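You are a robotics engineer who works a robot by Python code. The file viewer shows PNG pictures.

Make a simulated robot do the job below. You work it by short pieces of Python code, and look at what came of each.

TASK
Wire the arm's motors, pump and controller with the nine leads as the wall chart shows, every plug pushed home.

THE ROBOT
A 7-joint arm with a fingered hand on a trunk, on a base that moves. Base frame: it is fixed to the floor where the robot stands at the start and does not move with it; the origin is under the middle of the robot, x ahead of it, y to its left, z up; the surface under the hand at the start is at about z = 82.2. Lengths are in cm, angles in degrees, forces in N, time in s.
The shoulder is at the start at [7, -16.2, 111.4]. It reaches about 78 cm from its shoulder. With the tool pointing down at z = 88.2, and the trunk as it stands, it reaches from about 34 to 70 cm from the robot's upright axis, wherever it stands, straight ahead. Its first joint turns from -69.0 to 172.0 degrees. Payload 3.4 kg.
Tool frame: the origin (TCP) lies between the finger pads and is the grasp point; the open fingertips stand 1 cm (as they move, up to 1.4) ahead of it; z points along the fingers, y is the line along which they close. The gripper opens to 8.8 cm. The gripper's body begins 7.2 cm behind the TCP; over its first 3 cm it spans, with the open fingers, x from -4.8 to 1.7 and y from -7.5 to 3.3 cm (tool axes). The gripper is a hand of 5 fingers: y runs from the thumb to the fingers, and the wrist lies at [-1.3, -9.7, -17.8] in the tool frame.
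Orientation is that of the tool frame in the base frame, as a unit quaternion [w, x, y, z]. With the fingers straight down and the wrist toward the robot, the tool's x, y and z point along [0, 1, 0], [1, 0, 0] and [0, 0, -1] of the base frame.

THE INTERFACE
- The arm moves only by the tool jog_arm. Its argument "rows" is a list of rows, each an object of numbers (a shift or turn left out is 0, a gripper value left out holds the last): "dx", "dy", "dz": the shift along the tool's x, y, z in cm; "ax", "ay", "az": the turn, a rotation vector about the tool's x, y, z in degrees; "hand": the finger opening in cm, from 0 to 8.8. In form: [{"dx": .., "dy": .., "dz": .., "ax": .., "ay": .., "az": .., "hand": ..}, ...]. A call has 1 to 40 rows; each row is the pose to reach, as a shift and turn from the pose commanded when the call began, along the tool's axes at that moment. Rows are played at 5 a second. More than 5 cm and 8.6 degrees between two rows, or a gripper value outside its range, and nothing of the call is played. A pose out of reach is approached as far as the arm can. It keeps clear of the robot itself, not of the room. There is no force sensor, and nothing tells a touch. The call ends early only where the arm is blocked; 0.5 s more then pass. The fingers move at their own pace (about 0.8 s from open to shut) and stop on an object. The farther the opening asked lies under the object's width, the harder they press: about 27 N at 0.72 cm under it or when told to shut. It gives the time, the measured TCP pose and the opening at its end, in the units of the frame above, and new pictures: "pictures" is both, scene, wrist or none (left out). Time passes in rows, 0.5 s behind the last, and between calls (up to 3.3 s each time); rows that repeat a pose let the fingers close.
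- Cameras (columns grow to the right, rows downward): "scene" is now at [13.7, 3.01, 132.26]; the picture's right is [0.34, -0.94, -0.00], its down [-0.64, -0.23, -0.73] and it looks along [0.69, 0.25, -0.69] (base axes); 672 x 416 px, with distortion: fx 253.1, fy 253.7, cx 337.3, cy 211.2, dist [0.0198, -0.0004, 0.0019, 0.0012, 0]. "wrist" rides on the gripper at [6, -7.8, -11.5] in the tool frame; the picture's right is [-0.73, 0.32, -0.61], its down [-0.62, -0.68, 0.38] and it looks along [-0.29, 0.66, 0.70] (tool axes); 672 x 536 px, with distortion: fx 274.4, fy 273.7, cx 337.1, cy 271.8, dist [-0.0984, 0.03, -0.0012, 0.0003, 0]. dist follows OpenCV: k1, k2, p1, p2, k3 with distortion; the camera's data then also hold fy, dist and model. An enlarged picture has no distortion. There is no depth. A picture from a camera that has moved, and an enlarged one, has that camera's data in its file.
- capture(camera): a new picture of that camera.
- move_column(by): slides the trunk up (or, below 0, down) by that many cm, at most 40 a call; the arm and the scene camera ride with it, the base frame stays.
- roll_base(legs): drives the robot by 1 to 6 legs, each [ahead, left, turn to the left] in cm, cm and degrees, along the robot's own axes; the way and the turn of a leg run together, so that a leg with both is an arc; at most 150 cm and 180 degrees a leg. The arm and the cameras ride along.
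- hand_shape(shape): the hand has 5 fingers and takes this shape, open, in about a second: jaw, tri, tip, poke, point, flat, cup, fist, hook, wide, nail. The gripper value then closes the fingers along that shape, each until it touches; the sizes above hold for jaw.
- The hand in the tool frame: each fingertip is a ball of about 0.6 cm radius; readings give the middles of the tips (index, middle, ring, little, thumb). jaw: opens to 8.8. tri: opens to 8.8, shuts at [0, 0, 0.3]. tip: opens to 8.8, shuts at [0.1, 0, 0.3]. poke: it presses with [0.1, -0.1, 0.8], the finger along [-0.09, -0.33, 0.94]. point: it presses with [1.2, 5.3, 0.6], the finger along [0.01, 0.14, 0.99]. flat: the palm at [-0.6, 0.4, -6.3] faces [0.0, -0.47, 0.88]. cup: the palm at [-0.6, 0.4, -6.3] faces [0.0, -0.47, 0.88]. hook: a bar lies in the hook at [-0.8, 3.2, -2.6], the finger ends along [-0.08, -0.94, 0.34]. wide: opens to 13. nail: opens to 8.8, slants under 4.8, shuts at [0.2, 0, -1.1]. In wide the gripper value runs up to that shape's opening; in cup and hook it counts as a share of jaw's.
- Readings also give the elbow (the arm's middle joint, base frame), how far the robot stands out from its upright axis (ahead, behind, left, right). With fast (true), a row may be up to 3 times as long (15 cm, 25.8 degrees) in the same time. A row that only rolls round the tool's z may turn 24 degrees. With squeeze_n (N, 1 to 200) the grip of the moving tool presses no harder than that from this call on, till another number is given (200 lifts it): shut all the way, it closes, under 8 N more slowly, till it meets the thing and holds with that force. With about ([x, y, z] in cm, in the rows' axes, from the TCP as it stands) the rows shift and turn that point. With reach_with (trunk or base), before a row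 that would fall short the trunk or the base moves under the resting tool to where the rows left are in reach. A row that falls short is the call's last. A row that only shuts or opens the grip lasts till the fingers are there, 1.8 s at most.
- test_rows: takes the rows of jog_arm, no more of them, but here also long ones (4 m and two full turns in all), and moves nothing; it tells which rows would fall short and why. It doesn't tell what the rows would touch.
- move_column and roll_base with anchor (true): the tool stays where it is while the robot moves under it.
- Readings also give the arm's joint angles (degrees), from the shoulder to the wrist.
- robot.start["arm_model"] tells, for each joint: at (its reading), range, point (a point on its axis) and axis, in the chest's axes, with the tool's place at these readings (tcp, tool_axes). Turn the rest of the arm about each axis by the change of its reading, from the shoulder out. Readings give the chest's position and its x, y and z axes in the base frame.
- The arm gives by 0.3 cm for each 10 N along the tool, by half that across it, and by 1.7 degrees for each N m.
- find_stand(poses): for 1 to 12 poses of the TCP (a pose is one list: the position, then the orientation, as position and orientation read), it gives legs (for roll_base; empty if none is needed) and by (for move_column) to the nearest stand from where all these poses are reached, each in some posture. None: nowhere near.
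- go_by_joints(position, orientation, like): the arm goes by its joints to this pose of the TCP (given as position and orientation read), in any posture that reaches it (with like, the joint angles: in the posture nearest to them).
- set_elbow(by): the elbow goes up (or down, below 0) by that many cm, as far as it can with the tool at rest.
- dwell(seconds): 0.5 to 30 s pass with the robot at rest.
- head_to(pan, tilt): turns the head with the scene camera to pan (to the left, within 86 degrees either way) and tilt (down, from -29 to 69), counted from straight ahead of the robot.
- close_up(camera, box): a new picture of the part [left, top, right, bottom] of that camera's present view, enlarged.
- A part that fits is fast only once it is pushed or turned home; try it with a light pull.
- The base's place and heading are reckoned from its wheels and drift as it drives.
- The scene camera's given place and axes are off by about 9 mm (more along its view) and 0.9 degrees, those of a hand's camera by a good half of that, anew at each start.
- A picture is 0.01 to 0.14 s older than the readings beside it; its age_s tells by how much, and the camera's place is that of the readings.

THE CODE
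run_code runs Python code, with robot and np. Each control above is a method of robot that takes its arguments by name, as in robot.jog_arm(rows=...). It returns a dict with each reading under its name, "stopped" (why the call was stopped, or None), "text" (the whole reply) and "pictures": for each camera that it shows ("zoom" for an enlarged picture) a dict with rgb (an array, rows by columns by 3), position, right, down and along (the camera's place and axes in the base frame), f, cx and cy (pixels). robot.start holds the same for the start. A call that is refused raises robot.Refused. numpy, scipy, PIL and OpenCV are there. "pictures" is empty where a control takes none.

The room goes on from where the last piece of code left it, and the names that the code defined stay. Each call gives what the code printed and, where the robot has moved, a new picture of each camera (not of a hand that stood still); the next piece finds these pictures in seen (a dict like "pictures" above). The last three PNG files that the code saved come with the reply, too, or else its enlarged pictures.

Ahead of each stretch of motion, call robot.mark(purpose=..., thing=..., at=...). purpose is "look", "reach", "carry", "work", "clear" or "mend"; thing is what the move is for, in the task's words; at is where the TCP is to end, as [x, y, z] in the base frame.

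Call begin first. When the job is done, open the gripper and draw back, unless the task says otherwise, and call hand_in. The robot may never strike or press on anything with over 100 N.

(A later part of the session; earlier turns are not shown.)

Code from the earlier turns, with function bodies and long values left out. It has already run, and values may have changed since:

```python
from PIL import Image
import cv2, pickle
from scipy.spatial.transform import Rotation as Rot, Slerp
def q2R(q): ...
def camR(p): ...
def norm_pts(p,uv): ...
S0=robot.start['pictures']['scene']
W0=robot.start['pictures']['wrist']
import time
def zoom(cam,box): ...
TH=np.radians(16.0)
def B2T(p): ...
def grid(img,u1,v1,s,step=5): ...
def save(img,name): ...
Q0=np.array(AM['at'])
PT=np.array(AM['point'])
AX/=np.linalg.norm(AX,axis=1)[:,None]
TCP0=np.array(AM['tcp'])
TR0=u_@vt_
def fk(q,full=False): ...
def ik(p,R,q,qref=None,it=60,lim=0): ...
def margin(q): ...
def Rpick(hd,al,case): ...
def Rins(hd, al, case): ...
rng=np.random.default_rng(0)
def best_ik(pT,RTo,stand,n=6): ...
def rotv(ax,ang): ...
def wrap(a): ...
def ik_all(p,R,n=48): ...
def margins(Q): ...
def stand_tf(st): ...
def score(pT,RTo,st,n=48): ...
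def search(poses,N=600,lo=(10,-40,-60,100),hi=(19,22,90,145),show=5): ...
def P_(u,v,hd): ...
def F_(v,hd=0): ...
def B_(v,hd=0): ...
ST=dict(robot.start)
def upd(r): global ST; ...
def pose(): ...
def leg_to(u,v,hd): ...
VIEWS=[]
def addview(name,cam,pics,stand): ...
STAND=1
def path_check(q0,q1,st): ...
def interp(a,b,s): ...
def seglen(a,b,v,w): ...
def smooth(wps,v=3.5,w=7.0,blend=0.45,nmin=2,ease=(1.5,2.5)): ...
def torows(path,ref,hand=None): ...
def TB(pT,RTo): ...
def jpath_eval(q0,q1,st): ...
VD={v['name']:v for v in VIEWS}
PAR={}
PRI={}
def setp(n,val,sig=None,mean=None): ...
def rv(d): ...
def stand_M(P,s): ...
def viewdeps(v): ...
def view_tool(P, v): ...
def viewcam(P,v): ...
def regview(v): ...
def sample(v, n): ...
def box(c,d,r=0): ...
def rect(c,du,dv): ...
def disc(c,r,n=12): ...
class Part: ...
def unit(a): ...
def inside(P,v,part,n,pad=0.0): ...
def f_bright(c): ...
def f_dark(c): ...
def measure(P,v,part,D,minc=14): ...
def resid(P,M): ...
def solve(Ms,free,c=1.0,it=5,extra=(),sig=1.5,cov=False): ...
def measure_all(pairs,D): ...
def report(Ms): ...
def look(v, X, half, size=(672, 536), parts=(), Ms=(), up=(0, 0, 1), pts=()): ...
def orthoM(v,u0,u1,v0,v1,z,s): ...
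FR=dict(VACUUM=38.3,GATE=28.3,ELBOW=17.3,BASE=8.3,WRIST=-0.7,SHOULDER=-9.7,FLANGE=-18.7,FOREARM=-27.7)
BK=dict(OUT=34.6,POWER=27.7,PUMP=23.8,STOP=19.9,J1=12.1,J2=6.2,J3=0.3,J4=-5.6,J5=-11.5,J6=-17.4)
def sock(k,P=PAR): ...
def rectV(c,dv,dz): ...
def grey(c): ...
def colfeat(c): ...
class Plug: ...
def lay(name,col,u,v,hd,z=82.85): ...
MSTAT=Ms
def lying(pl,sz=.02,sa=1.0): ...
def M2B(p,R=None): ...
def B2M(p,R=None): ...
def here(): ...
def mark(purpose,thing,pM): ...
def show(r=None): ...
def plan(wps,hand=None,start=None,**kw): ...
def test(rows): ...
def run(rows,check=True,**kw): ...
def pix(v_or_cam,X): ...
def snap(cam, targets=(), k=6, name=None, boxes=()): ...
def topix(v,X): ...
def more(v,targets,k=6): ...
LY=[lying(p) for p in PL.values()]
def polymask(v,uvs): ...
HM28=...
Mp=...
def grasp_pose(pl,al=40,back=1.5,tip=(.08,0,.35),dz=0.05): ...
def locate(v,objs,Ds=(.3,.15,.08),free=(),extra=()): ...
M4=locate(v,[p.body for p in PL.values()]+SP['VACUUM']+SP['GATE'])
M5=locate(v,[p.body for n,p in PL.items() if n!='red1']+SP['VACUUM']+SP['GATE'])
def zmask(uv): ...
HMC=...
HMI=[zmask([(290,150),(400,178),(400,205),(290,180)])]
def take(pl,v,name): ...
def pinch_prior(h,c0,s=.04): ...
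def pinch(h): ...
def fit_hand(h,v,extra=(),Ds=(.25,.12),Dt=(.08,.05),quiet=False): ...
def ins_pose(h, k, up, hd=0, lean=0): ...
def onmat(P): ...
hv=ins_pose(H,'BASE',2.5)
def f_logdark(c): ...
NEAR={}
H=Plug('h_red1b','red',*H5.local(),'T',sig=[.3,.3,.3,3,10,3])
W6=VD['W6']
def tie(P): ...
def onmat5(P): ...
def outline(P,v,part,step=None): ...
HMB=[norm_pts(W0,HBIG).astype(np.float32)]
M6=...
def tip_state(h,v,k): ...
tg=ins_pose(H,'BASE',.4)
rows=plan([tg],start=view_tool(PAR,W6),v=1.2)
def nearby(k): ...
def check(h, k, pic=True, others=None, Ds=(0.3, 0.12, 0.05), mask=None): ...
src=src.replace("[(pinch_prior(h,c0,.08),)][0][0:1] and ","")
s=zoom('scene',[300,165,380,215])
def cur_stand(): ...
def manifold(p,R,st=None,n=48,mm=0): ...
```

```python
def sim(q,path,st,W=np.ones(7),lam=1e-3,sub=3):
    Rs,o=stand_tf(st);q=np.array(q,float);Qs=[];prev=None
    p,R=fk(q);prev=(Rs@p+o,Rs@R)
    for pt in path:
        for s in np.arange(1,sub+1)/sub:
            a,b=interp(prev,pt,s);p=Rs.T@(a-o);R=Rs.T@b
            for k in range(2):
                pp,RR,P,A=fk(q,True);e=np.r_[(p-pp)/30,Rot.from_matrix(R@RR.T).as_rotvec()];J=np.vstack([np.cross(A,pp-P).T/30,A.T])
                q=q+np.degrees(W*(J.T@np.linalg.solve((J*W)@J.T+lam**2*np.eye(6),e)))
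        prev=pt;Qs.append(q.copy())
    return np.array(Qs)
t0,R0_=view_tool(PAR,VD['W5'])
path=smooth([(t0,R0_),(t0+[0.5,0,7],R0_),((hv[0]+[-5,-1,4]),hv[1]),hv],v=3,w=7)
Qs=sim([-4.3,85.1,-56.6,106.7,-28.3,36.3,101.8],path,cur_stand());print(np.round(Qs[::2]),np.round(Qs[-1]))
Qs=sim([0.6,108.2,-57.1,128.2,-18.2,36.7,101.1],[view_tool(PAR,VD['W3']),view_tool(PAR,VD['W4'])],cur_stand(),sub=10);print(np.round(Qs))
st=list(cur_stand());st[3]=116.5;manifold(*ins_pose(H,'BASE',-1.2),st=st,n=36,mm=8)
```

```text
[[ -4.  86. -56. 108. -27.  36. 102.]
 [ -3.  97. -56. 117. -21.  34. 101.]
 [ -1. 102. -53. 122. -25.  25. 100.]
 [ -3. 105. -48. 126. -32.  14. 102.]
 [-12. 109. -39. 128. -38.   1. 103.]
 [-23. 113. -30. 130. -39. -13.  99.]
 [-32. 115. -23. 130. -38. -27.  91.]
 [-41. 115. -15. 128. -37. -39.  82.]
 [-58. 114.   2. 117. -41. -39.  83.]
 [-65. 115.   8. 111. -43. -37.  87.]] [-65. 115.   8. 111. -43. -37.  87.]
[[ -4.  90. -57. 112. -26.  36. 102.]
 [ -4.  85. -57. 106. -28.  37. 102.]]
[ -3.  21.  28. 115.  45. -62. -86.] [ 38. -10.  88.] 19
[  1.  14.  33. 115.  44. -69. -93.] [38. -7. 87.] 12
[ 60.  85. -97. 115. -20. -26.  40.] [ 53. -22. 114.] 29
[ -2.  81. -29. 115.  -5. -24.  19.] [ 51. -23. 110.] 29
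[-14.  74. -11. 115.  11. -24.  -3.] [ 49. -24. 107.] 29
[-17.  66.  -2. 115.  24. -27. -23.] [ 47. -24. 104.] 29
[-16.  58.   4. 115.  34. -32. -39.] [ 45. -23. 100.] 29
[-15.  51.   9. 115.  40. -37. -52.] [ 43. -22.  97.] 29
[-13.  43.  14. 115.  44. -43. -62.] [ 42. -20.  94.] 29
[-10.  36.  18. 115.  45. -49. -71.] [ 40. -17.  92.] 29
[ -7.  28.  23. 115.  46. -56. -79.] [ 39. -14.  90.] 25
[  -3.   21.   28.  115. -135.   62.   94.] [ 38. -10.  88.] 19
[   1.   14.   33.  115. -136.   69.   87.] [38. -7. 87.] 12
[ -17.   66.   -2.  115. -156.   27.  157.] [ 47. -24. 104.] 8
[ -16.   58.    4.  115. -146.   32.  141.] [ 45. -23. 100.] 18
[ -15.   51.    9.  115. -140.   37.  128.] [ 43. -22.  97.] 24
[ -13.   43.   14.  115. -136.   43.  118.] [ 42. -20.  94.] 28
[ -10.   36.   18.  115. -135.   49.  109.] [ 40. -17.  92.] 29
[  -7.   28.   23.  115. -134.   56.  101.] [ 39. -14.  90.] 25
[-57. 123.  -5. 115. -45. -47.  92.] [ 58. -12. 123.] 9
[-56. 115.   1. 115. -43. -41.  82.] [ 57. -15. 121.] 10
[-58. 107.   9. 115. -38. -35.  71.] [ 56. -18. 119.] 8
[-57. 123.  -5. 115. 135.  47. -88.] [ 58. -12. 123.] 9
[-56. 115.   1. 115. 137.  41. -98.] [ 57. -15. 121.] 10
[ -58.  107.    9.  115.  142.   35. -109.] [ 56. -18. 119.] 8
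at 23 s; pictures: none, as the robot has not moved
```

```python
def ray_full(v,uv):
    o,R=viewcam(PAR,v);n=norm_pts(W0 if v['cam']=='wrist' else S0,uv);return o,unit(np.c_[n,np.ones(len(n))]@R.T)
st=cur_stand();Rs,o_=stand_tf(st)
o,d=ray_full(VD['W2'],[(205,360),(250,340),(298,347),(165,487),(190,520),(215,530),(238,470),(222,375),(186,490)])
for z in (20,25,30,35):
    X=o+d*((z-o[2])/d[:,2])[:,None];Y=(X-[st[0],st[1],0])@Rs;print(z,np.hypot(Y[:6,0],Y[:6,1]).round(1),Y[6:,:2].round(1).tolist())
def triM(obs):
    A=np.zeros((3,3));b=np.zeros(3);L=[]
    for v,uv in obs:
        o,d=ray_full(v,[uv]);M=np.eye(3)-np.outer(d[0],d[0]);A+=M;b+=M@o;L.append((M,o))
    X=np.linalg.solve(A,b);return X,[round(float(np.linalg.norm(M@(X-o))),2) for M,o in L]
for obs in ([(VD['W3'],(111,355)),(VD['W4'],(91,345))],[(VD['W2'],(164,381)),(VD['W4'],(91,345))],[(VD['W2'],(163,343)),(VD['W4'],(100,305))]):
    X,e=triM(obs);print(X,e,(X-[st[0],st[1],0])@Rs)
```

```text
20 [28.8 28.7 27.6 26.7 26.2 25.7] [[-6.5, -11.1], [-7.1, 18.4], [-20.2, -10.8]]
25 [25.2 25.5 25.5 25.  25.3 25.3] [[-5.3, -12.2], [-5.9, 15.6], [-18.2, -11.9]]
30 [21.6 22.3 23.5 23.5 24.6 25. ] [[-4.1, -13.3], [-4.6, 12.8], [-16.2, -13.1]]
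35 [18.1 19.3 21.8 22.2 24.  24.9] [[-2.9, -14.4], [-3.4, 10.0], [-14.3, -14.2]]
[14.761 -0.634 67.71 ] [0.0, 0.0] [-3.92  -5.798 67.71 ]
[15.428 -0.943 68.334] [0.14, 0.14] [-3.605 -6.462 68.334]
[ 8.658  5.075 65.95 ] [0.2, 0.2] [-4.965  2.495 65.95 ]
at 23 s; pictures: none, as the robot has not moved
```

```python
mark('carry','red lead, plug for BASE',here()[0])
upd(robot.move_column(by=-7,anchor=True));show()
```

```text
t 24.7 M [73.75   8.477 91.45 ] w 1.4 q [-38.3, 117.3, -9.2, 119.0, -35.4, -31.0, 82.8] chest z 116.31 tips [0.08, 1.25, 0.31] [0.12, -1.27, 0.16]
at 25 s; pictures: scene, wrist
```

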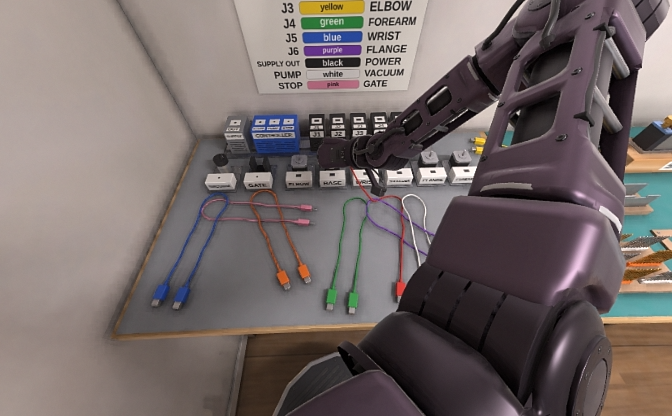

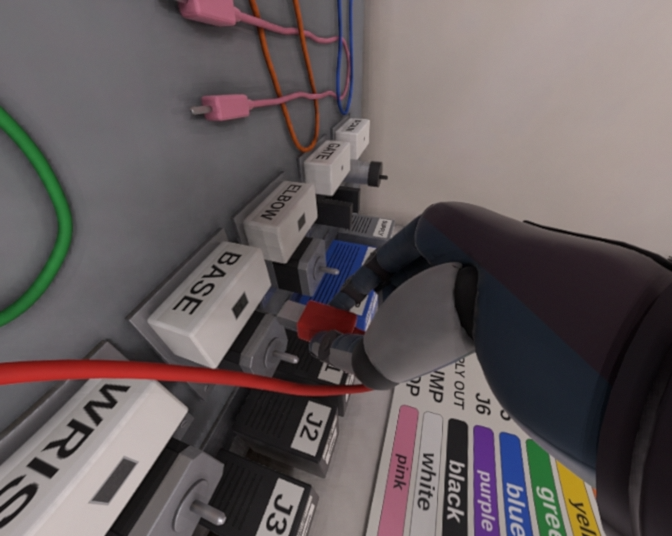

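```python
v=check(H,'BASE',pic=False)
tg=ins_pose(H,'BASE',.4)
mark('carry','red lead, plug for BASE',tg[0])
run(plan([tg],start=view_tool(PAR,v),v=1.2))
```

```text
in hand: pinch [ 0.111 -0.11   0.402] tip [ 2.383 -0.125  2.116] axis [ 0.798 -0.005  0.602] alpha 37.0 wide [ 0.014 -1.    -0.027] sd [0.007 0.013 0.02  0.851 0.307 0.606]
w7_ n 103 med 0.16 in 0.95 vn [0. 0. 0. 0. 0. 0.]
w7_ n 255 med 0.23 in 0.95 vn [-0.13  -0.018  0.049 -0.054  0.047  0.097]
tip - BASE [-0.407  0.063  2.727] lean (tip towards u,v) deg [-5.1  0.1] twist -0.4
t 25.8 M [73.745  8.531 89.07 ] w 1.4 q [-49.4, 114.3, -2.2, 117.7, -38.9, -38.8, 78.6] chest z 116.32 tips [0.08, 1.25, 0.31] [0.12, -1.27, 0.16]
at 26 s; pictures: scene, wrist, 167_zoom.png, 168_zoom.png, 169_zoom.png
```

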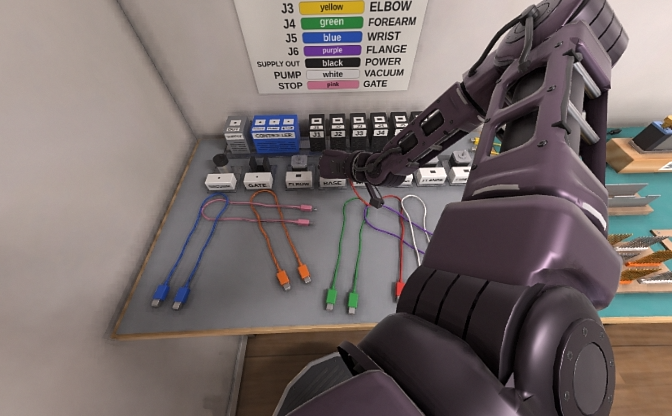

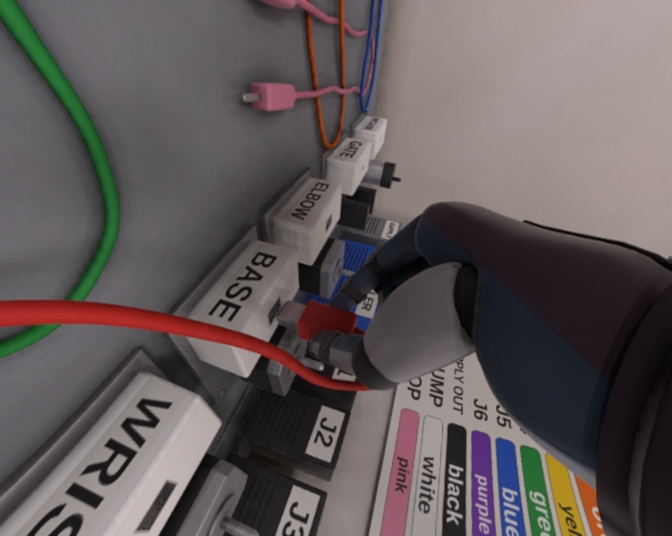

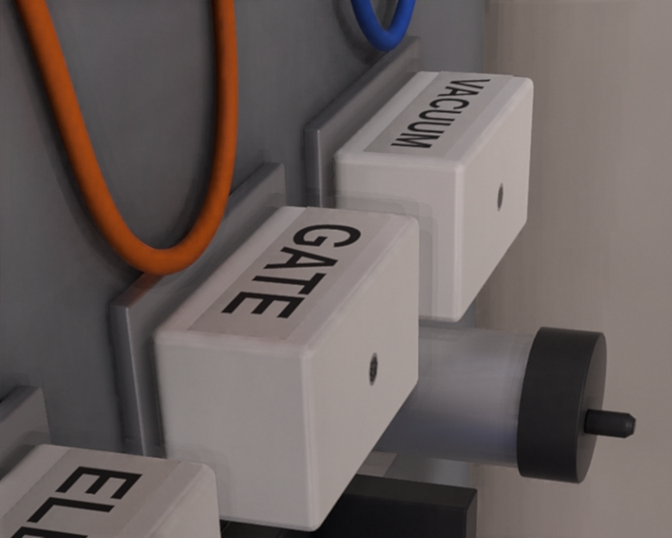

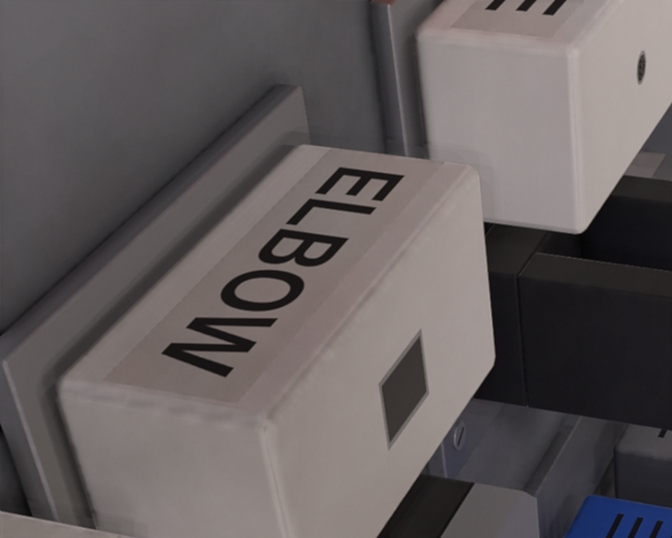

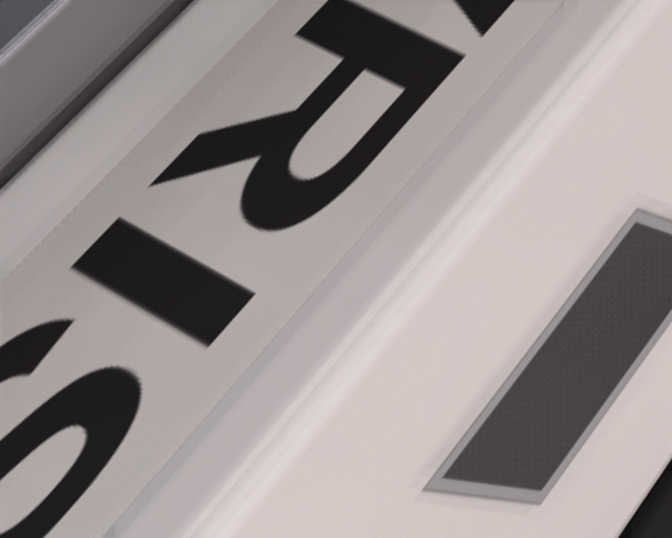

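```python
v=check(H,'BASE')
```

```text
in hand: pinch [ 0.051 -0.329  0.396] tip [ 2.317 -0.368  2.119] axis [ 0.796 -0.014  0.605] alpha 37.2 wide [ 0.01  -0.999 -0.036] sd [0.007 0.013 0.02  0.874 0.311 0.624]
w8_ n 93 med 0.26 in 0.98 vn [0. 0. 0. 0. 0. 0.]
w8_ n 230 med 0.25 in 0.96 vn [-0.115  0.152  0.042  0.078  0.098  0.069]
tip - BASE [-0.07   0.061  0.398] lean (tip towards u,v) deg [ 0.1 -0.2] twist -0.3
at 26 s; pictures: a.png
```

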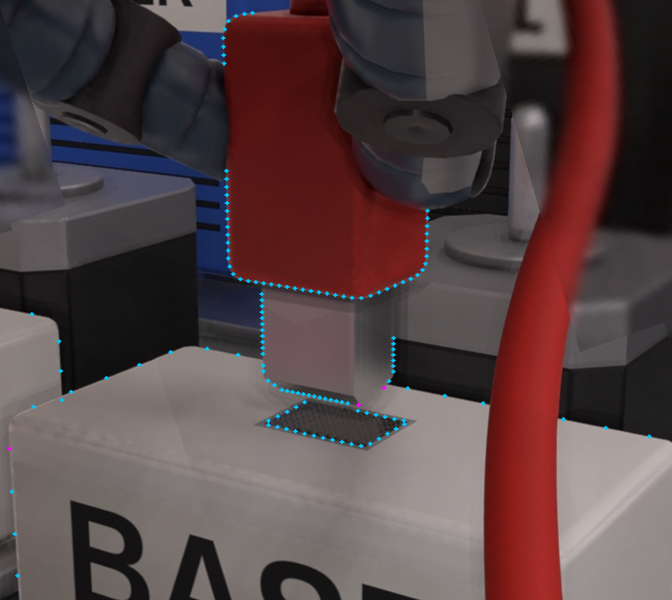

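```python
A=[];B=[]
for w in VIEWS:
    if w['cam']=='wrist':
        A.append(w['R'].T@(w['o']-w['tcp']));B.append(w['R'].T@w['Rc']);print(w['name'],A[-1],np.degrees(Rot.from_matrix(B[0].T@B[-1]).as_rotvec()))
HE_t=np.mean(A,0);HE_R=Rot.from_matrix(np.array(B)).mean().as_matrix();print(HE_t,HE_R.T)
```

```text
W0 [-20.011 -24.738   0.389] [0. 0. 0.]
W1 [  5.989  -7.84  -11.514] [ 34.177 -21.728 -39.47 ]
W2 [  5.907  -7.891 -11.441] [ 34.122 -21.917 -39.38 ]
W3 [  6.002  -7.848 -11.546] [ 34.256 -21.889 -39.292]
W4 [  6.13   -7.904 -11.415] [ 34.215 -21.953 -39.534]
W5 [  6.099  -7.907 -11.43 ] [ 34.219 -22.053 -39.489]
W6 [  5.986  -7.811 -11.573] [ 34.249 -22.037 -39.532]
w6_ [  5.986  -7.811 -11.573] [ 34.249 -22.037 -39.532]
w7_ [  6.073  -7.784 -11.486] [ 34.248 -22.025 -39.132]
w8_ [  6.058  -7.998 -11.508] [ 34.22  -21.866 -39.521]
[  3.422  -9.553 -10.31 ] [[-0.751  0.259 -0.607]
 [-0.563 -0.732  0.383]
 [-0.346  0.63   0.696]]
at 26 s; pictures: none, as the robot has not moved
```

```python
HE_t=np.mean(A[1:],0);HE_R=Rot.from_matrix(np.array(B[1:])).mean().as_matrix()
VD['W0']['tcp'],VD['W0']['R']=np.array(robot.start['position']),q2R(robot.start['orientation'])
def tieview(v):
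    if v.get('tied'): return
    R=Rot.from_matrix(np.array([v['R'],v['Rc']@HE_R.T])).mean().as_matrix();t=(v['tcp']+v['o']-R@HE_t)/2
    v['tcp'],v['R'],v['o'],v['Rc'],v['tied']=t,R,t+R@HE_t,R@HE_R,True
def regview(v):
    v['o']=np.array(v['pics'][0]['position'],float);v['Rc']=camR(v['pics'][0]);VD[v['name']]=v
    if v['cam']=='wrist': tieview(v)
    setp('vn_'+v['name'],np.zeros(6),[.06]*3+[.1]*3 if v['cam']=='wrist' else [.08]*3+[.15]*3)
    return v
for w in VIEWS:
    if w['cam']=='wrist': tieview(w)
W7,W8=VD['w7_'],VD['w8_']
MKEEP=MSTAT+Mp+M4+M5+[m for m in M6 if m['part'].name[:2]!='h_']+W7['Ms']+W8['Ms']
glob=[n for n in PAR if not n.startswith(('p_h_','d_','fil'))]
sd,_,_=solve(MKEEP,glob,c=2,it=5,extra=LY,cov=True);report(MKEEP)
for n in PAR:
    if n[:2] in('he','ro','zt','st','sl','fb'): print(n,PAR[n],sd[n])
for w in (W6,W7,W8):
    PRI[H.pn]=(PAR[H.pn].copy(),np.array([.3,.3,.3,3,8,3]));fit_hand(H,w,Ds=(.3,.12),Dt=(.08,.04));tip_state(H,w,'BASE')
```

```text
S0 n 1902 med 0.09 in 0.98 vn [-0.001 -0.037  0.007  0.003  0.022  0.001]
W0 n 2020 med 0.13 in 1.00 vn [ 0.     0.015  0.003  0.061  0.044 -0.037]
S1 n 1625 med 0.08 in 0.99 vn [0.018 0.007 0.011 0.003 0.013 0.007]
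S1b n 1460 med 0.10 in 1.00 vn [-0.006  0.02  -0.019 -0.    -0.013  0.009]
W1 n 1214 med 0.12 in 0.98 vn [ 0.018 -0.01  -0.016 -0.053 -0.043 -0.023]
W2 n 212 med 0.09 in 1.00 vn [-0.038 -0.109  0.036  0.018  0.015 -0.037]
W3 n 342 med 0.16 in 0.99 vn [ 0.053 -0.022 -0.013  0.044  0.004 -0.106]
W4 n 393 med 0.22 in 0.98 vn [-0.008  0.039 -0.02   0.017 -0.063  0.01 ]
W5 n 373 med 0.22 in 0.97 vn [-0.018  0.04  -0.01   0.019 -0.032  0.021]
W6 n 366 med 0.21 in 0.98 vn [ 0.076  0.003 -0.017 -0.119  0.005 -0.052]
w7_ n 255 med 0.21 in 0.98 vn [-0.07  -0.     0.002  0.016  0.03   0.059]
w8_ n 230 med 0.26 in 0.96 vn [-0.018  0.05   0.029  0.013  0.034  0.012]
he_wrist [-0.123  0.216  0.765  0.289  0.449  0.024] [0.034 0.053 0.045 0.048 0.055 0.054]
he_scene [ 0.782 -0.427  0.919 -0.471 -0.341 -0.196] [0.075 0.078 0.058 0.102 0.097 0.096]
st0 [-0.259  0.655  0.231] [0.066 0.094 0.111]
st1 [-0.499  0.589  0.8  ] [0.033 0.086 0.051]
rows [85.634 89.797 91.243] [0.035 0.02  0.043]
slot [0.963 1.36 ] [0.01  0.011]
fbox [ 3.373  6.755  2.895  0.128 -0.013 -0.045] [0.016 0.011 0.013 0.025 0.005 0.007]
ztab [82.228] [0.031]
slotin [0.9   1.304 0.008] [0.005 0.005 0.005]
in hand: pinch [ 0.007 -0.146  0.343] tip [ 2.275 -0.177  2.063] axis [ 0.797 -0.011  0.604] alpha 37.2 wide [ 0.013 -0.999 -0.035] sd [0.007 0.013 0.021 0.864 0.311 0.623]
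W6 n 99 med 0.16 in 0.98 vn [ 0.076  0.003 -0.017 -0.119  0.005 -0.052]
tip - BASE [-0.322  0.156  2.681] lean (tip towards u,v) deg [-5.   0.3] twist -0.6
in hand: pinch [ 0.006 -0.139  0.349] tip [ 2.272 -0.165  2.072] axis [ 0.796 -0.009  0.605] alpha 37.2 wide [ 0.013 -0.999 -0.032] sd [0.007 0.013 0.021 0.863 0.313 0.616]
w7_ n 102 med 0.18 in 0.95 vn [-0.07  -0.     0.002  0.016  0.03   0.059]
tip - BASE [-0.407  0.07   2.719] lean (tip towards u,v) deg [-5.  0.] twist -0.5
in hand: pinch [ 0.006 -0.142  0.343] tip [ 2.271 -0.171  2.068] axis [ 0.795 -0.01   0.606] alpha 37.3 wide [ 0.011 -0.999 -0.031] sd [0.007 0.014 0.022 0.865 0.315 0.61 ]
w8_ n 94 med 0.22 in 0.98 vn [-0.018  0.05   0.029  0.013  0.034  0.012]
tip - BASE [-0.078  0.058  0.4  ] lean (tip towards u,v) deg [ 0.2 -0. ] twist -0.0
at 26 s; pictures: none, as the robot has not moved
```

```python
def push_rows(h,v,k,over=.15,hd=0):
    s=view_tool(PAR,v);a=ins_pose(h,k,.15,hd);p=[a]+[ins_pose(h,k,z,hd) for z in np.linspace(.15,-PAR[h.dn][3]-over,6)[1:]]
    return torows(p,s),p[-1][0]
rows,e=push_rows(H,W8,'BASE')
mark('work','red lead, plug into BASE',e)
run(rows)
```

```text
t 27.5 M [73.714  8.497 87.83 ] w 1.42 q [-55.4, 114.0, 1.8, 115.5, -41.2, -40.1, 80.0] chest z 116.43 tips [0.08, 1.25, 0.31] [-0.1, -1.17, 0.06]
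at 28 s; pictures: scene, wrist
```

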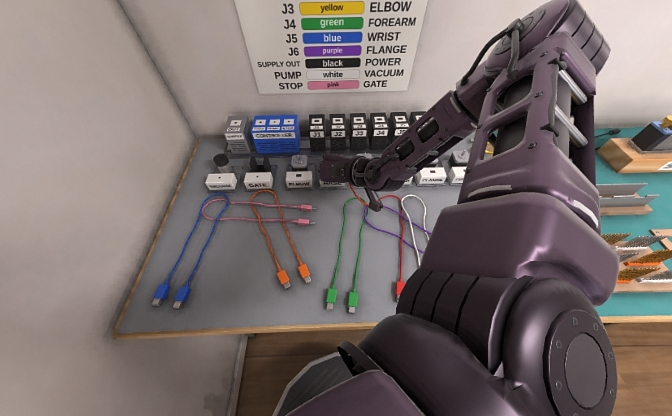

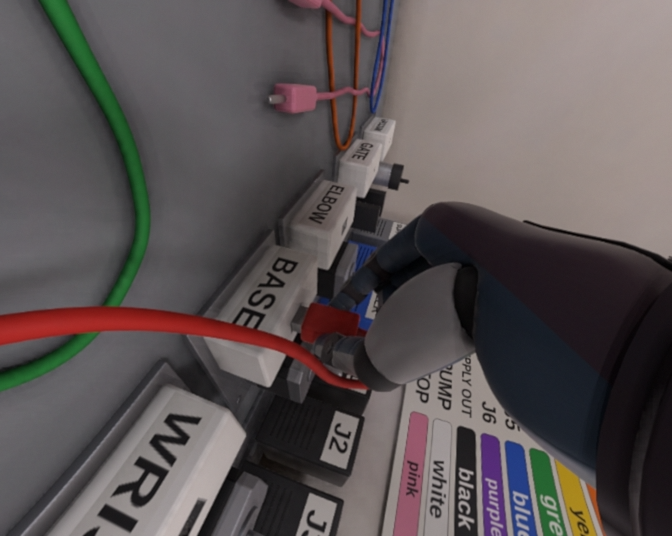

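```python
v=check(H,'BASE')
```

```text
in hand: pinch [-0.16  -0.132  0.263] tip [ 2.176 -0.373  1.872] axis [ 0.821 -0.084  0.565] alpha 34.5 wide [-0.051 -0.996 -0.075] sd [0.01  0.012 0.018 1.226 0.478 0.927]
w9_ n 74 med 0.18 in 0.97 vn [0. 0. 0. 0. 0. 0.]
w9_ n 182 med 0.27 in 0.95 vn [-0.102 -0.    -0.002 -0.029 -0.025 -0.073]
tip - BASE [-0.102 -0.077 -0.725] lean (tip towards u,v) deg [-1.9 -4.2] twist 0.1
at 28 s; pictures: a.png
```

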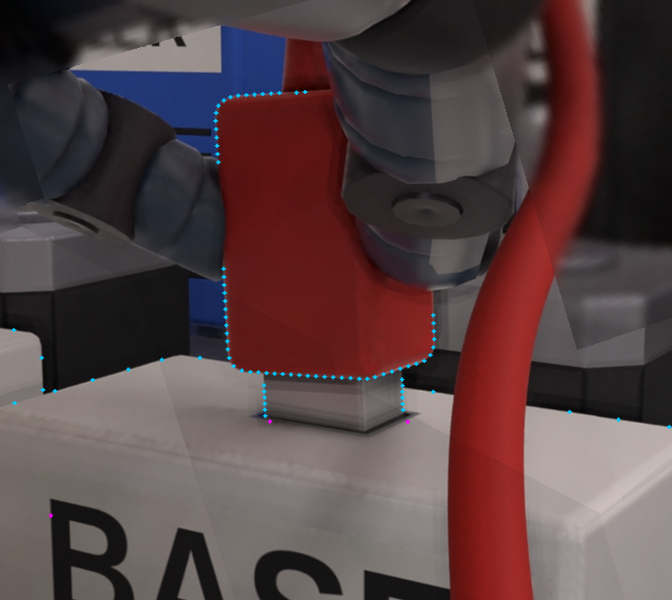

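```python
W9=v
a=view_tool(PAR,W8);b=view_tool(PAR,W9);print(b[0]-a[0],np.degrees(Rot.from_matrix(b[1]@a[1].T).as_rotvec()))
def nudge(ds,rot=None,hand=None,**kw):
    t,R=here();return run(torows([(t+np.array(d,float),R if rot is None else rv(np.array(rot)*(i+1)/len(ds))@R) for i,d in enumerate(ds)],(t,R),hand),check=False,**kw)
nudge([[0,-.08,-.2],[0,-.1,-.4],[0,-.1,-.5]])
```

```text
[ 0.045  0.06  -1.318] [ 0.22  -0.462  0.049]
t 28.6 M [73.659  8.451 87.52 ] w 1.41 q [-56.9, 113.7, 2.8, 115.1, -41.8, -40.5, 80.2] chest z 116.41 tips [-0.01, 1.16, 0.26] [-0.19, -1.19, 0.11]
at 29 s; pictures: scene, wrist
```

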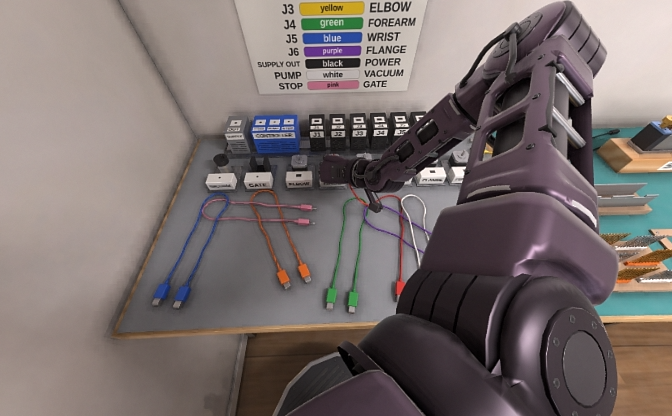

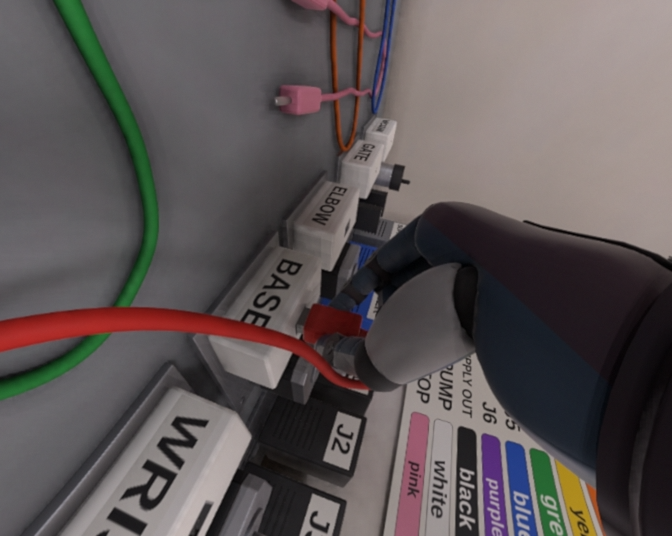

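```python
v=check(H,'BASE');show()
```

```text
in hand: pinch [-0.283 -0.113  0.226] tip [ 2.041 -0.346  1.853] axis [ 0.816 -0.082  0.572] alpha 35.0 wide [-0.046 -0.996 -0.077] sd [0.011 0.014 0.02  1.253 0.495 0.946]
w10_ n 66 med 0.16 in 0.97 vn [0. 0. 0. 0. 0. 0.]
w10_ n 177 med 0.25 in 0.95 vn [-0.038  0.014 -0.027 -0.024 -0.001  0.023]
tip - BASE [-0.096 -0.072 -0.852] lean (tip towards u,v) deg [-1.2 -3.9] twist -0.2
t 28.6 M [73.659  8.451 87.52 ] w 1.41 q [-56.9, 113.7, 2.8, 115.1, -41.8, -40.5, 80.2] chest z 116.41 tips [-0.01, 1.16, 0.26] [-0.19, -1.19, 0.11]
at 29 s; pictures: a.png
```

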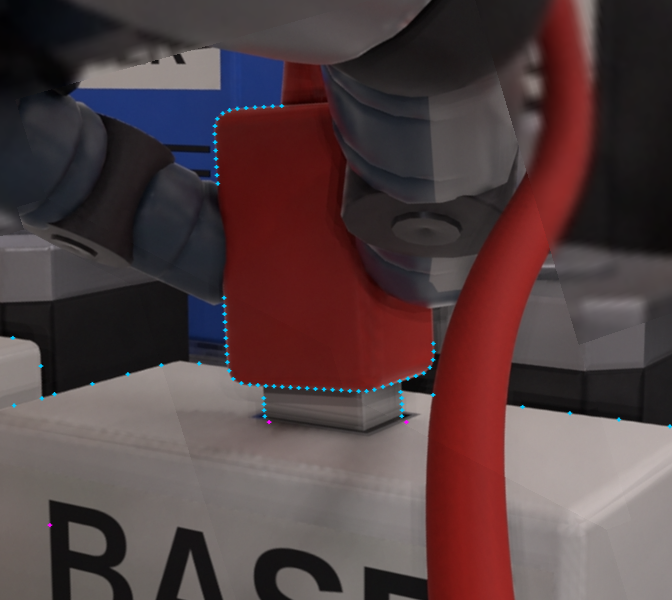

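```python
W10=v
mark('work','red lead, plug into BASE',here()[0]-[0,0,.4])
nudge([[0,0,0],[0,0,0],[0,0,0]],rot=[5,0,0])
```

```text
t 29.6 M [73.687  8.234 87.16 ] w 1.4 q [-59.3, 108.9, 6.4, 113.6, -48.6, -39.1, 84.9] chest z 116.37 tips [-0.01, 1.16, 0.26] [-0.19, -1.19, 0.11]
at 30 s; pictures: scene, wrist
```

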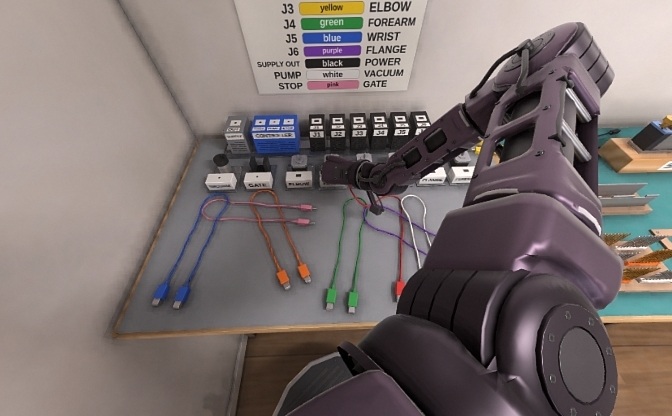

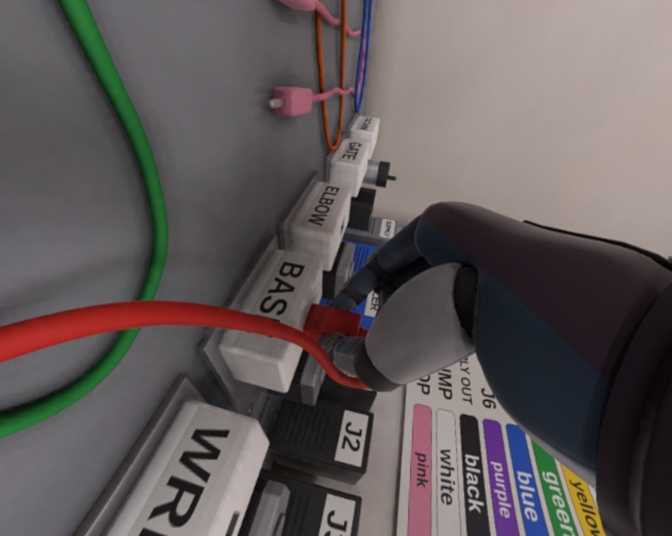

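```python
v=check(H,'BASE');show()
```

```text
in hand: pinch [-0.247 -0.108  0.247] tip [ 2.068 -0.407  1.877] axis [ 0.813 -0.105  0.572] alpha 35.1 wide [-0.061 -0.994 -0.096] sd [0.013 0.019 0.023 1.838 0.468 1.252]
w11_ n 56 med 0.48 in 0.89 vn [0. 0. 0. 0. 0. 0.]
w11_ n 165 med 0.36 in 0.95 vn [-0.106  0.025  0.003 -0.073 -0.035 -0.054]
tip - BASE [-0.135 -0.069 -1.25 ] lean (tip towards u,v) deg [-1.7 -0.5] twist -0.5
t 29.6 M [73.687  8.234 87.16 ] w 1.4 q [-59.3, 108.9, 6.4, 113.6, -48.6, -39.1, 84.9] chest z 116.37 tips [-0.01, 1.16, 0.26] [-0.19, -1.19, 0.11]
at 30 s; pictures: a.png
```

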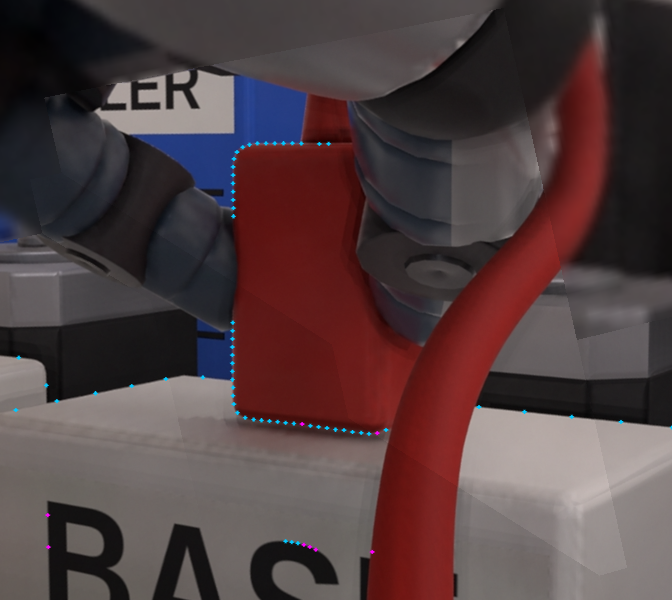

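```python
W11=v
mark('work','red lead, light pull at BASE',here()[0]+[0,0,.4])
nudge([[0,.03,.3],[0,.07,.6],[0,.1,.85]],rot=[-5,0,0])
```

```text
t 30.4 M [73.681  8.455 87.56 ] w 1.38 q [-55.0, 113.1, 1.9, 115.4, -40.8, -38.6, 79.5] chest z 116.34 tips [0.02, 1.15, 0.25] [0.02, -1.24, 0.22]
at 30 s; pictures: scene, wrist
```

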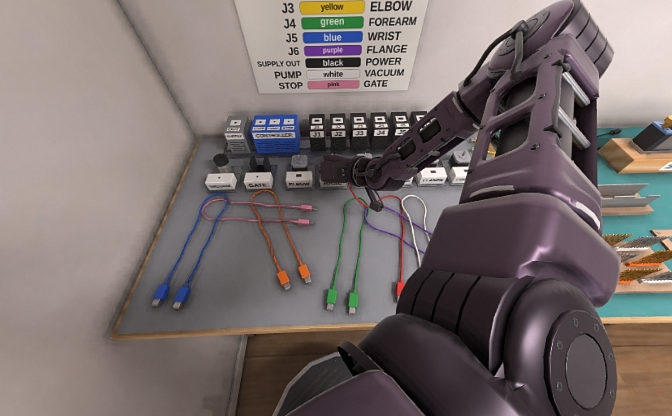

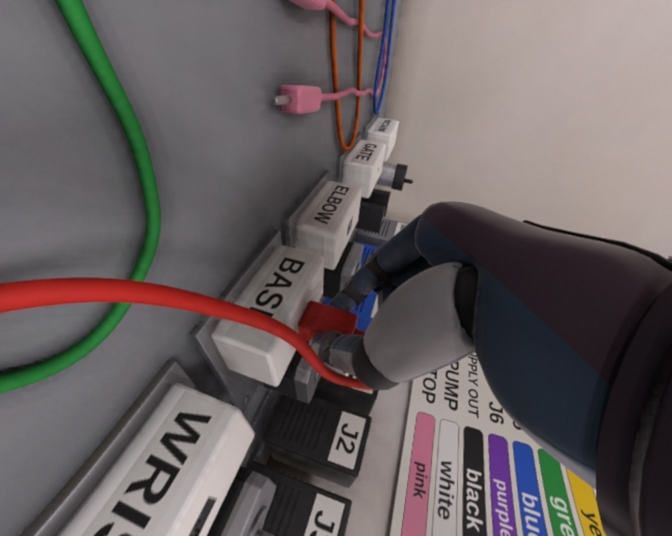

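```python
v=check(H,'BASE');show();W12=v
```

```text
in hand: pinch [-0.022 -0.149  0.334] tip [ 2.296 -0.186  1.986] axis [ 0.814 -0.013  0.58 ] alpha 35.5 wide [ 0.011 -0.999 -0.037] sd [0.016 0.022 0.031 1.46  0.697 0.89 ]
w12_ n 53 med 0.25 in 0.92 vn [0. 0. 0. 0. 0. 0.]
w12_ n 178 med 0.23 in 0.96 vn [-0.046  0.012 -0.042  0.034 -0.05  -0.087]
tip - BASE [-0.113 -0.058 -1.223] lean (tip towards u,v) deg [-2.1 -0.2] twist -0.3
t 30.4 M [73.681  8.455 87.56 ] w 1.38 q [-55.0, 113.1, 1.9, 115.4, -40.8, -38.6, 79.5] chest z 116.34 tips [0.02, 1.15, 0.25] [0.02, -1.24, 0.22]
at 30 s; pictures: a.png
```

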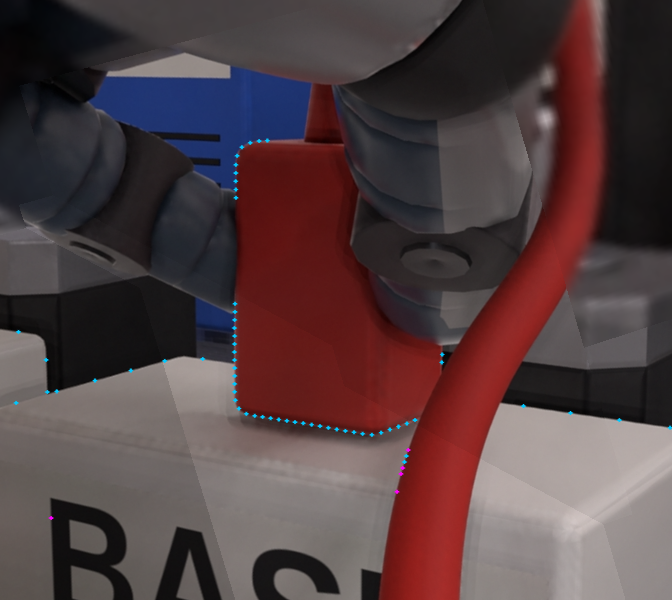

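```python
nudge([[0,0,.1],[0,0,.2]])
```

```text
t 31.2 M [73.743  8.384 87.37 ] w 1.33 q [-54.6, 113.9, 1.1, 115.4, -41.0, -38.8, 80.3] chest z 116.35 tips [0.1, 1.13, 0.24] [0.12, -1.21, 0.25]
at 31 s; pictures: scene, wrist
```

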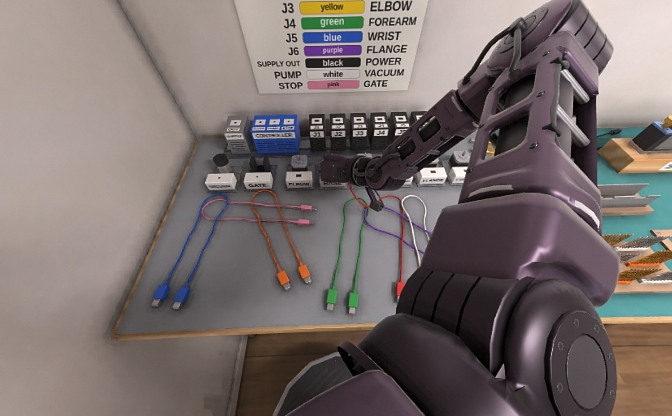

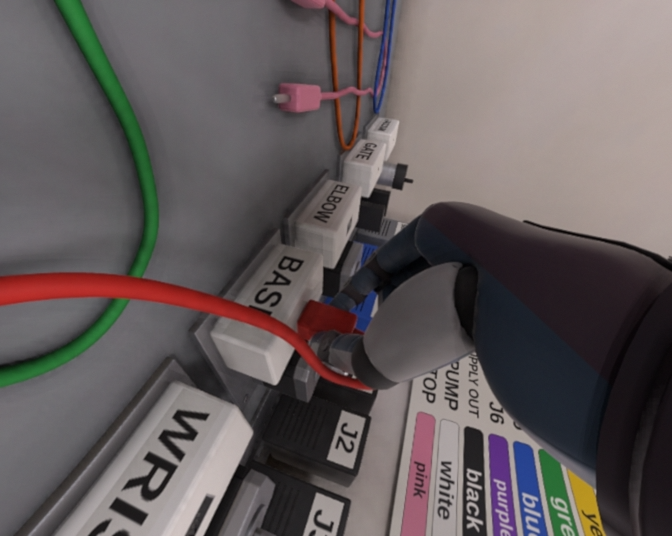

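```python
v=check(H,'BASE');show();W13=v
```

```text
in hand: pinch [ 0.025 -0.15   0.342] tip [ 2.37  -0.138  1.955] axis [0.824 0.004 0.567] alpha 34.5 wide [ 0.028 -0.999 -0.033] sd [0.015 0.019 0.028 1.339 0.647 0.853]
w13_ n 58 med 0.30 in 0.88 vn [0. 0. 0. 0. 0. 0.]
w13_ n 184 med 0.27 in 0.95 vn [ 0.021 -0.073  0.031 -0.019 -0.034 -0.101]
tip - BASE [-0.123 -0.05  -1.198] lean (tip towards u,v) deg [-3.1  0.6] twist -0.7
t 31.2 M [73.743  8.384 87.37 ] w 1.33 q [-54.6, 113.9, 1.1, 115.4, -41.0, -38.8, 80.3] chest z 116.35 tips [0.1, 1.13, 0.24] [0.12, -1.21, 0.25]
at 31 s; pictures: a.png
```

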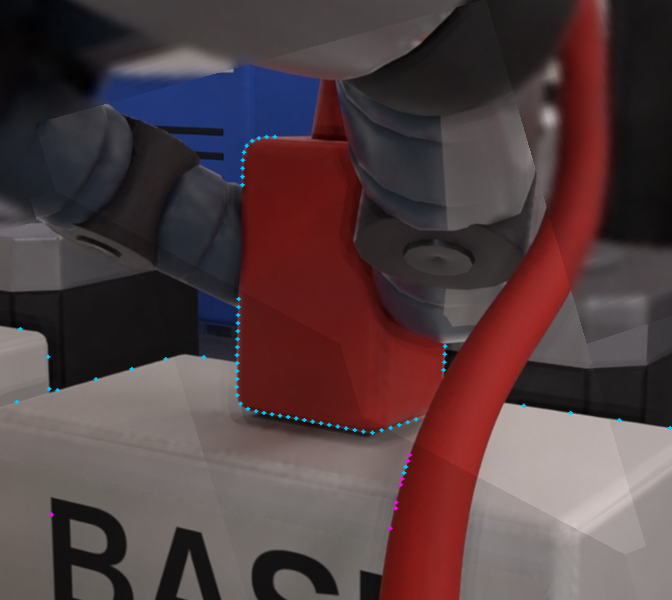

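```python
mark('clear','red lead, plug in BASE',here()[0])
nudge([[-.05,0,-.2],[-.1,0,-.4],[-.1,0,-.4]],hand=[None,None,3.0])
```

```text
t 32.8 M [73.829  8.358 87.26 ] w 3.06 q [-55.8, 113.8, 2.0, 115.2, -41.2, -39.4, 80.3] chest z 116.36 tips [0.06, 2.12, 0.32] [0.03, -2.18, 0.2]
at 33 s; pictures: scene, wrist
```

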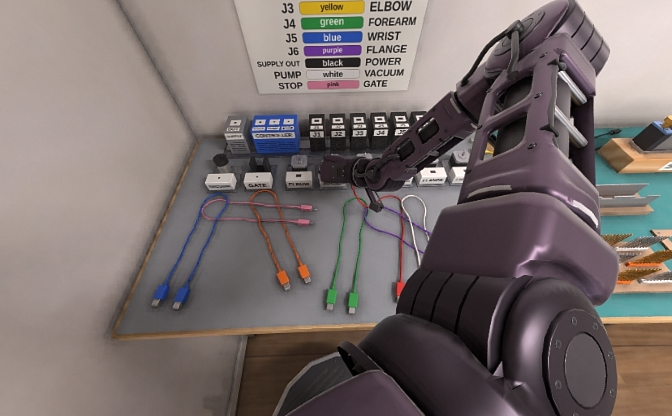

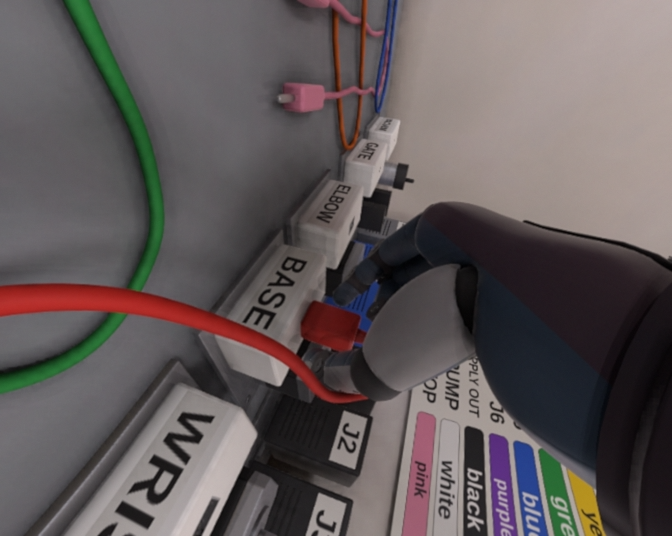

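```python
src=r'''
SEAT={}
def seated(k,col,flip=1):
    Rp=np.array([[0,0,-1],[0,-1,0],[-1,0,0.]]).T
    SEAT[k]=Plug('in_'+k,col,sock(k),Rp,'M',sig=[.1,.1,.5,3,3,3]);return SEAT[k]
'''
exec(src);open('check.py','a').write(src)
t,R=here();s=sock('BASE')
v=snap('wrist',[s+[0,0,1.5],s+[-1,3,-1.5],s+[-1,-3,-1.5]]+[sock(j)+[-1.5,0,-.7] for j in ('ELBOW','GATE','WRIST')]);show();W14=v
v['mask']=[polymask(v,HM28)]
P=seated('BASE','red');v['hide']=[P.body]
Ms=locate(v,sum([NEAR[j] for j in nearby('BASE')],[]),(.3,.12,.05));v['hide']=[]
for D in (.25,.1,.05):
    Mb=measure_all([(v,P.body)],D);sd,_,_=solve(Mb,[P.pn],c=2,it=4,cov=True)
report(Mb);print(P.local()[0]-s,PAR[P.pn][3:],sd)
save(look(v,s+[0,0,1.2],3.2,(800,700),Ms=Ms+Mb),'a.png')
```

```text
t 32.8 M [73.829  8.358 87.26 ] w 3.06 q [-55.8, 113.8, 2.0, 115.2, -41.2, -39.4, 80.3] chest z 116.36 tips [0.06, 2.12, 0.32] [0.03, -2.18, 0.2]
w14_ n 182 med 0.28 in 0.96 vn [-0.069  0.007 -0.002 -0.022 -0.058 -0.091]
w14_ n 57 med 0.29 in 1.00 vn [-0.069  0.007 -0.002 -0.022 -0.058 -0.091]
[-0.046 -0.054  0.045] [ 0.703  1.988 -0.495] {'p_in_BASE': array([0.024, 0.017, 0.007, 0.359, 0.514, 1.262])}
at 33 s; pictures: a.png
```

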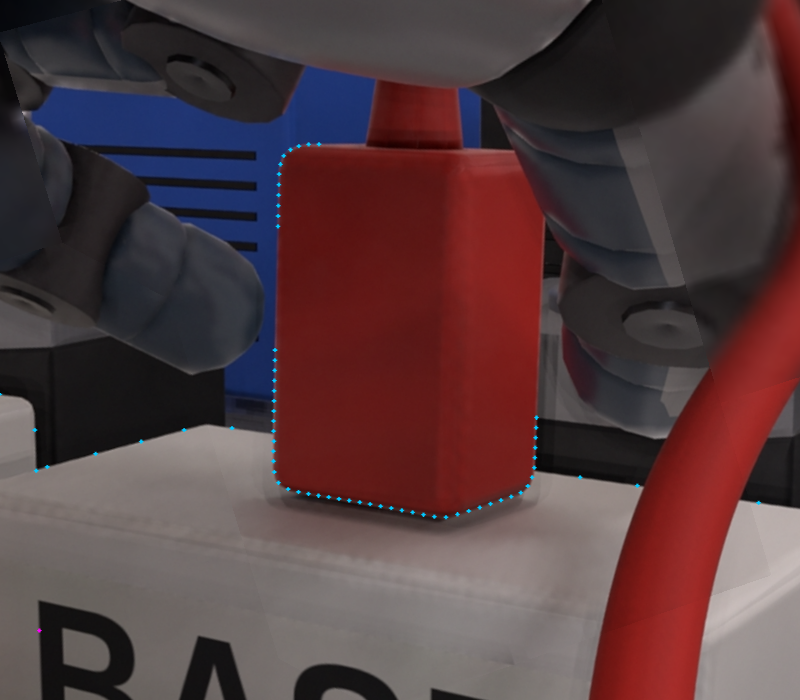

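```python
PAR['d_rect'][:]=[2.786,1.793,1.381,1.25,1.21,.803]
src=r'''
_K=[np.array([[0,-a[2],a[1]],[a[2],0,-a[0]],[-a[1],a[0],0]]) for a in AX];_K2=[k@k for k in _K];_I=np.eye(3)
def fk(q,full=False):
    R=_I;t=np.zeros(3);P=np.empty((7,3));A=np.empty((7,3));d=np.radians(np.array(q)-Q0);s=np.sin(d);c=1-np.cos(d)
    for i in range(7):
        P[i]=R@PT[i]+t;A[i]=R@AX[i];R=R@(_I+s[i]*_K[i]+c[i]*_K2[i]);t=P[i]-R@PT[i]
    if full: return R@TCP0+t,R@TR0,P,A
    return R@TCP0+t,R@TR0
def sim(q,path,st):
    Rs,o=stand_tf(st);q=np.array(q,float);Qs=[];Es=[];er=[]
    for a,b in path:
        p=Rs.T@(a-o);R=Rs.T@b
        for k in range(3):
            pp,RR,P,A=fk(q,True);e=np.concatenate([(p-pp)/30,cv2.Rodrigues(R@RR.T)[0].ravel()]);D=pp-P
            J=np.array([(A[:,1]*D[:,2]-A[:,2]*D[:,1])/30,(A[:,2]*D[:,0]-A[:,0]*D[:,2])/30,(A[:,0]*D[:,1]-A[:,1]*D[:,0])/30,A[:,0],A[:,1],A[:,2]])
            q=q+np.degrees(J.T@np.linalg.solve(J@J.T+1e-4*np.eye(6),e))*(.6 if k==0 else 1)
        Qs.append(q.copy());Es.append(Rs@P[3]+o);er.append(np.linalg.norm(e))
    return np.array(Qs),np.array(Es),np.array(er)
def quality(Q,E,er,st):
    m=margins(Q);m=np.minimum(m,3*(E[:,2]-99));m=np.minimum(m,np.abs(Q[:,1]-90)*1.5+5);m=np.minimum(m,3*(44-E[:,1]));m=np.minimum(m,40-er*3000)
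    Rs,o=stand_tf(st);Ec=(E-o)@Rs;m=np.minimum(m,3*(np.hypot(Ec[:,0]-2,Ec[:,1])-18));return m
def job_path(items):
    # items: (pick point, heading, socket, heading of the fingers)
    wps=[]
    for (u,v,h),k,hd in items:
        R=Rpick(h,40,'A');g=np.array([u,v,83.2]);Ri=Rins(hd,38,'A');s=sock(k)+[0,0,1.6];b=-Ri[:,2]
        wps+=[(g+[0,0,8],R),(g,R),(g+[0,0,8],R),(s+[-5,0,8],Ri),(s+[0,0,3],Ri),(s,Ri),(s+b*7,Ri)]
    path=[wps[0]]
    for a,b in zip(wps[:-1],wps[1:]):
        n=int(np.ceil(seglen(a,b,6,14)));path+=[interp(a,b,(i+1)/n) for i in range(n)]
    return path
def eval_stand(path,x):
    st=x[:4];Rs,o=stand_tf(st);Q,E=ik_all(Rs.T@(path[0][0]-o),Rs.T@path[0][1],24)
    if len(Q)==0: return -200,None
    m=margins(Q);ok=(m>3)&(Q[:,1]<88)&(Q[:,5]*np.sign(x[5])>0)
    if not ok.any(): return -100+m.max(),None
    i=np.where(ok)[0][np.argmin(np.abs(E[ok,2]-x[4]))];Qs,Es,er=sim(Q[i],path,st);return quality(Qs,Es,er,st).min(),Qs
def opt_stand(path,lo,hi,N=120,top=3,it=60):
    lo=np.array(list(lo)+[-28,1.]);hi=np.array(list(hi)+[-3,1.]);res=[]
    for i in range(N):
        x=rng.uniform(lo,hi);res.append((eval_stand(path,x)[0],x))
    res.sort(key=lambda t:-t[0]);out=[]
    for s,x in res[:top]:
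        for k in range(it):
            y=np.clip(x+rng.normal(size=6)*[1.5,3,5,2.5,2.5,0],lo,hi);f=eval_stand(path,y)[0]
            if f>s: s,x=f,y
        Qs=eval_stand(path,x)[1];out.append((s,x,Qs));print(round(s),np.round(x[:5]),None if Qs is None else (np.round(Qs[0]),np.round(Qs.min(0)),np.round(Qs.max(0))))
    return out
'''
open('plan.py','w').write(src);exec(src)
path=job_path([((43.5,-5,172),'J1',0),((42,-10,180),'VACUUM',20),((42,-14,180),'PUMP',20),((45,44,175),'WRIST',0),((44,40,175),'J5',0),((43,9,170),'FOREARM',0),((42,5,170),'J4',0)])
t=time.time();print(len(path));o=opt_stand(path,(12,-15,0,115),(22,20,60,145));print(time.time()-t)
```

```text
180
-27 [ 12.   3.  60. 118. -19.] (array([120.,  57., 113., 120.,  56.,  77.,  19.]), array([ 97.,   0.,  58.,  50.,  45.,  43., -50.]), array([161.,  95., 174., 136., 149., 108.,  82.]))
-34 [ 19.   5.  35. 115. -28.] (array([107.,  23., 127., 138.,  64.,  78.,   7.]), array([ 86., -40.,  97.,  71.,  55.,  55., -50.]), array([142.,  68., 181., 148., 158., 115.,  92.]))
-36 [ 20.  10.  32. 115. -22.] (array([108.,  26., 124., 133.,  58.,  78.,   7.]), array([ 88., -38.,  96.,  75.,  51.,  59., -52.]), array([147.,  71., 183., 148., 155., 112.,  84.]))
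57.711487770080566
at 33 s; pictures: none, as the robot has not moved
```

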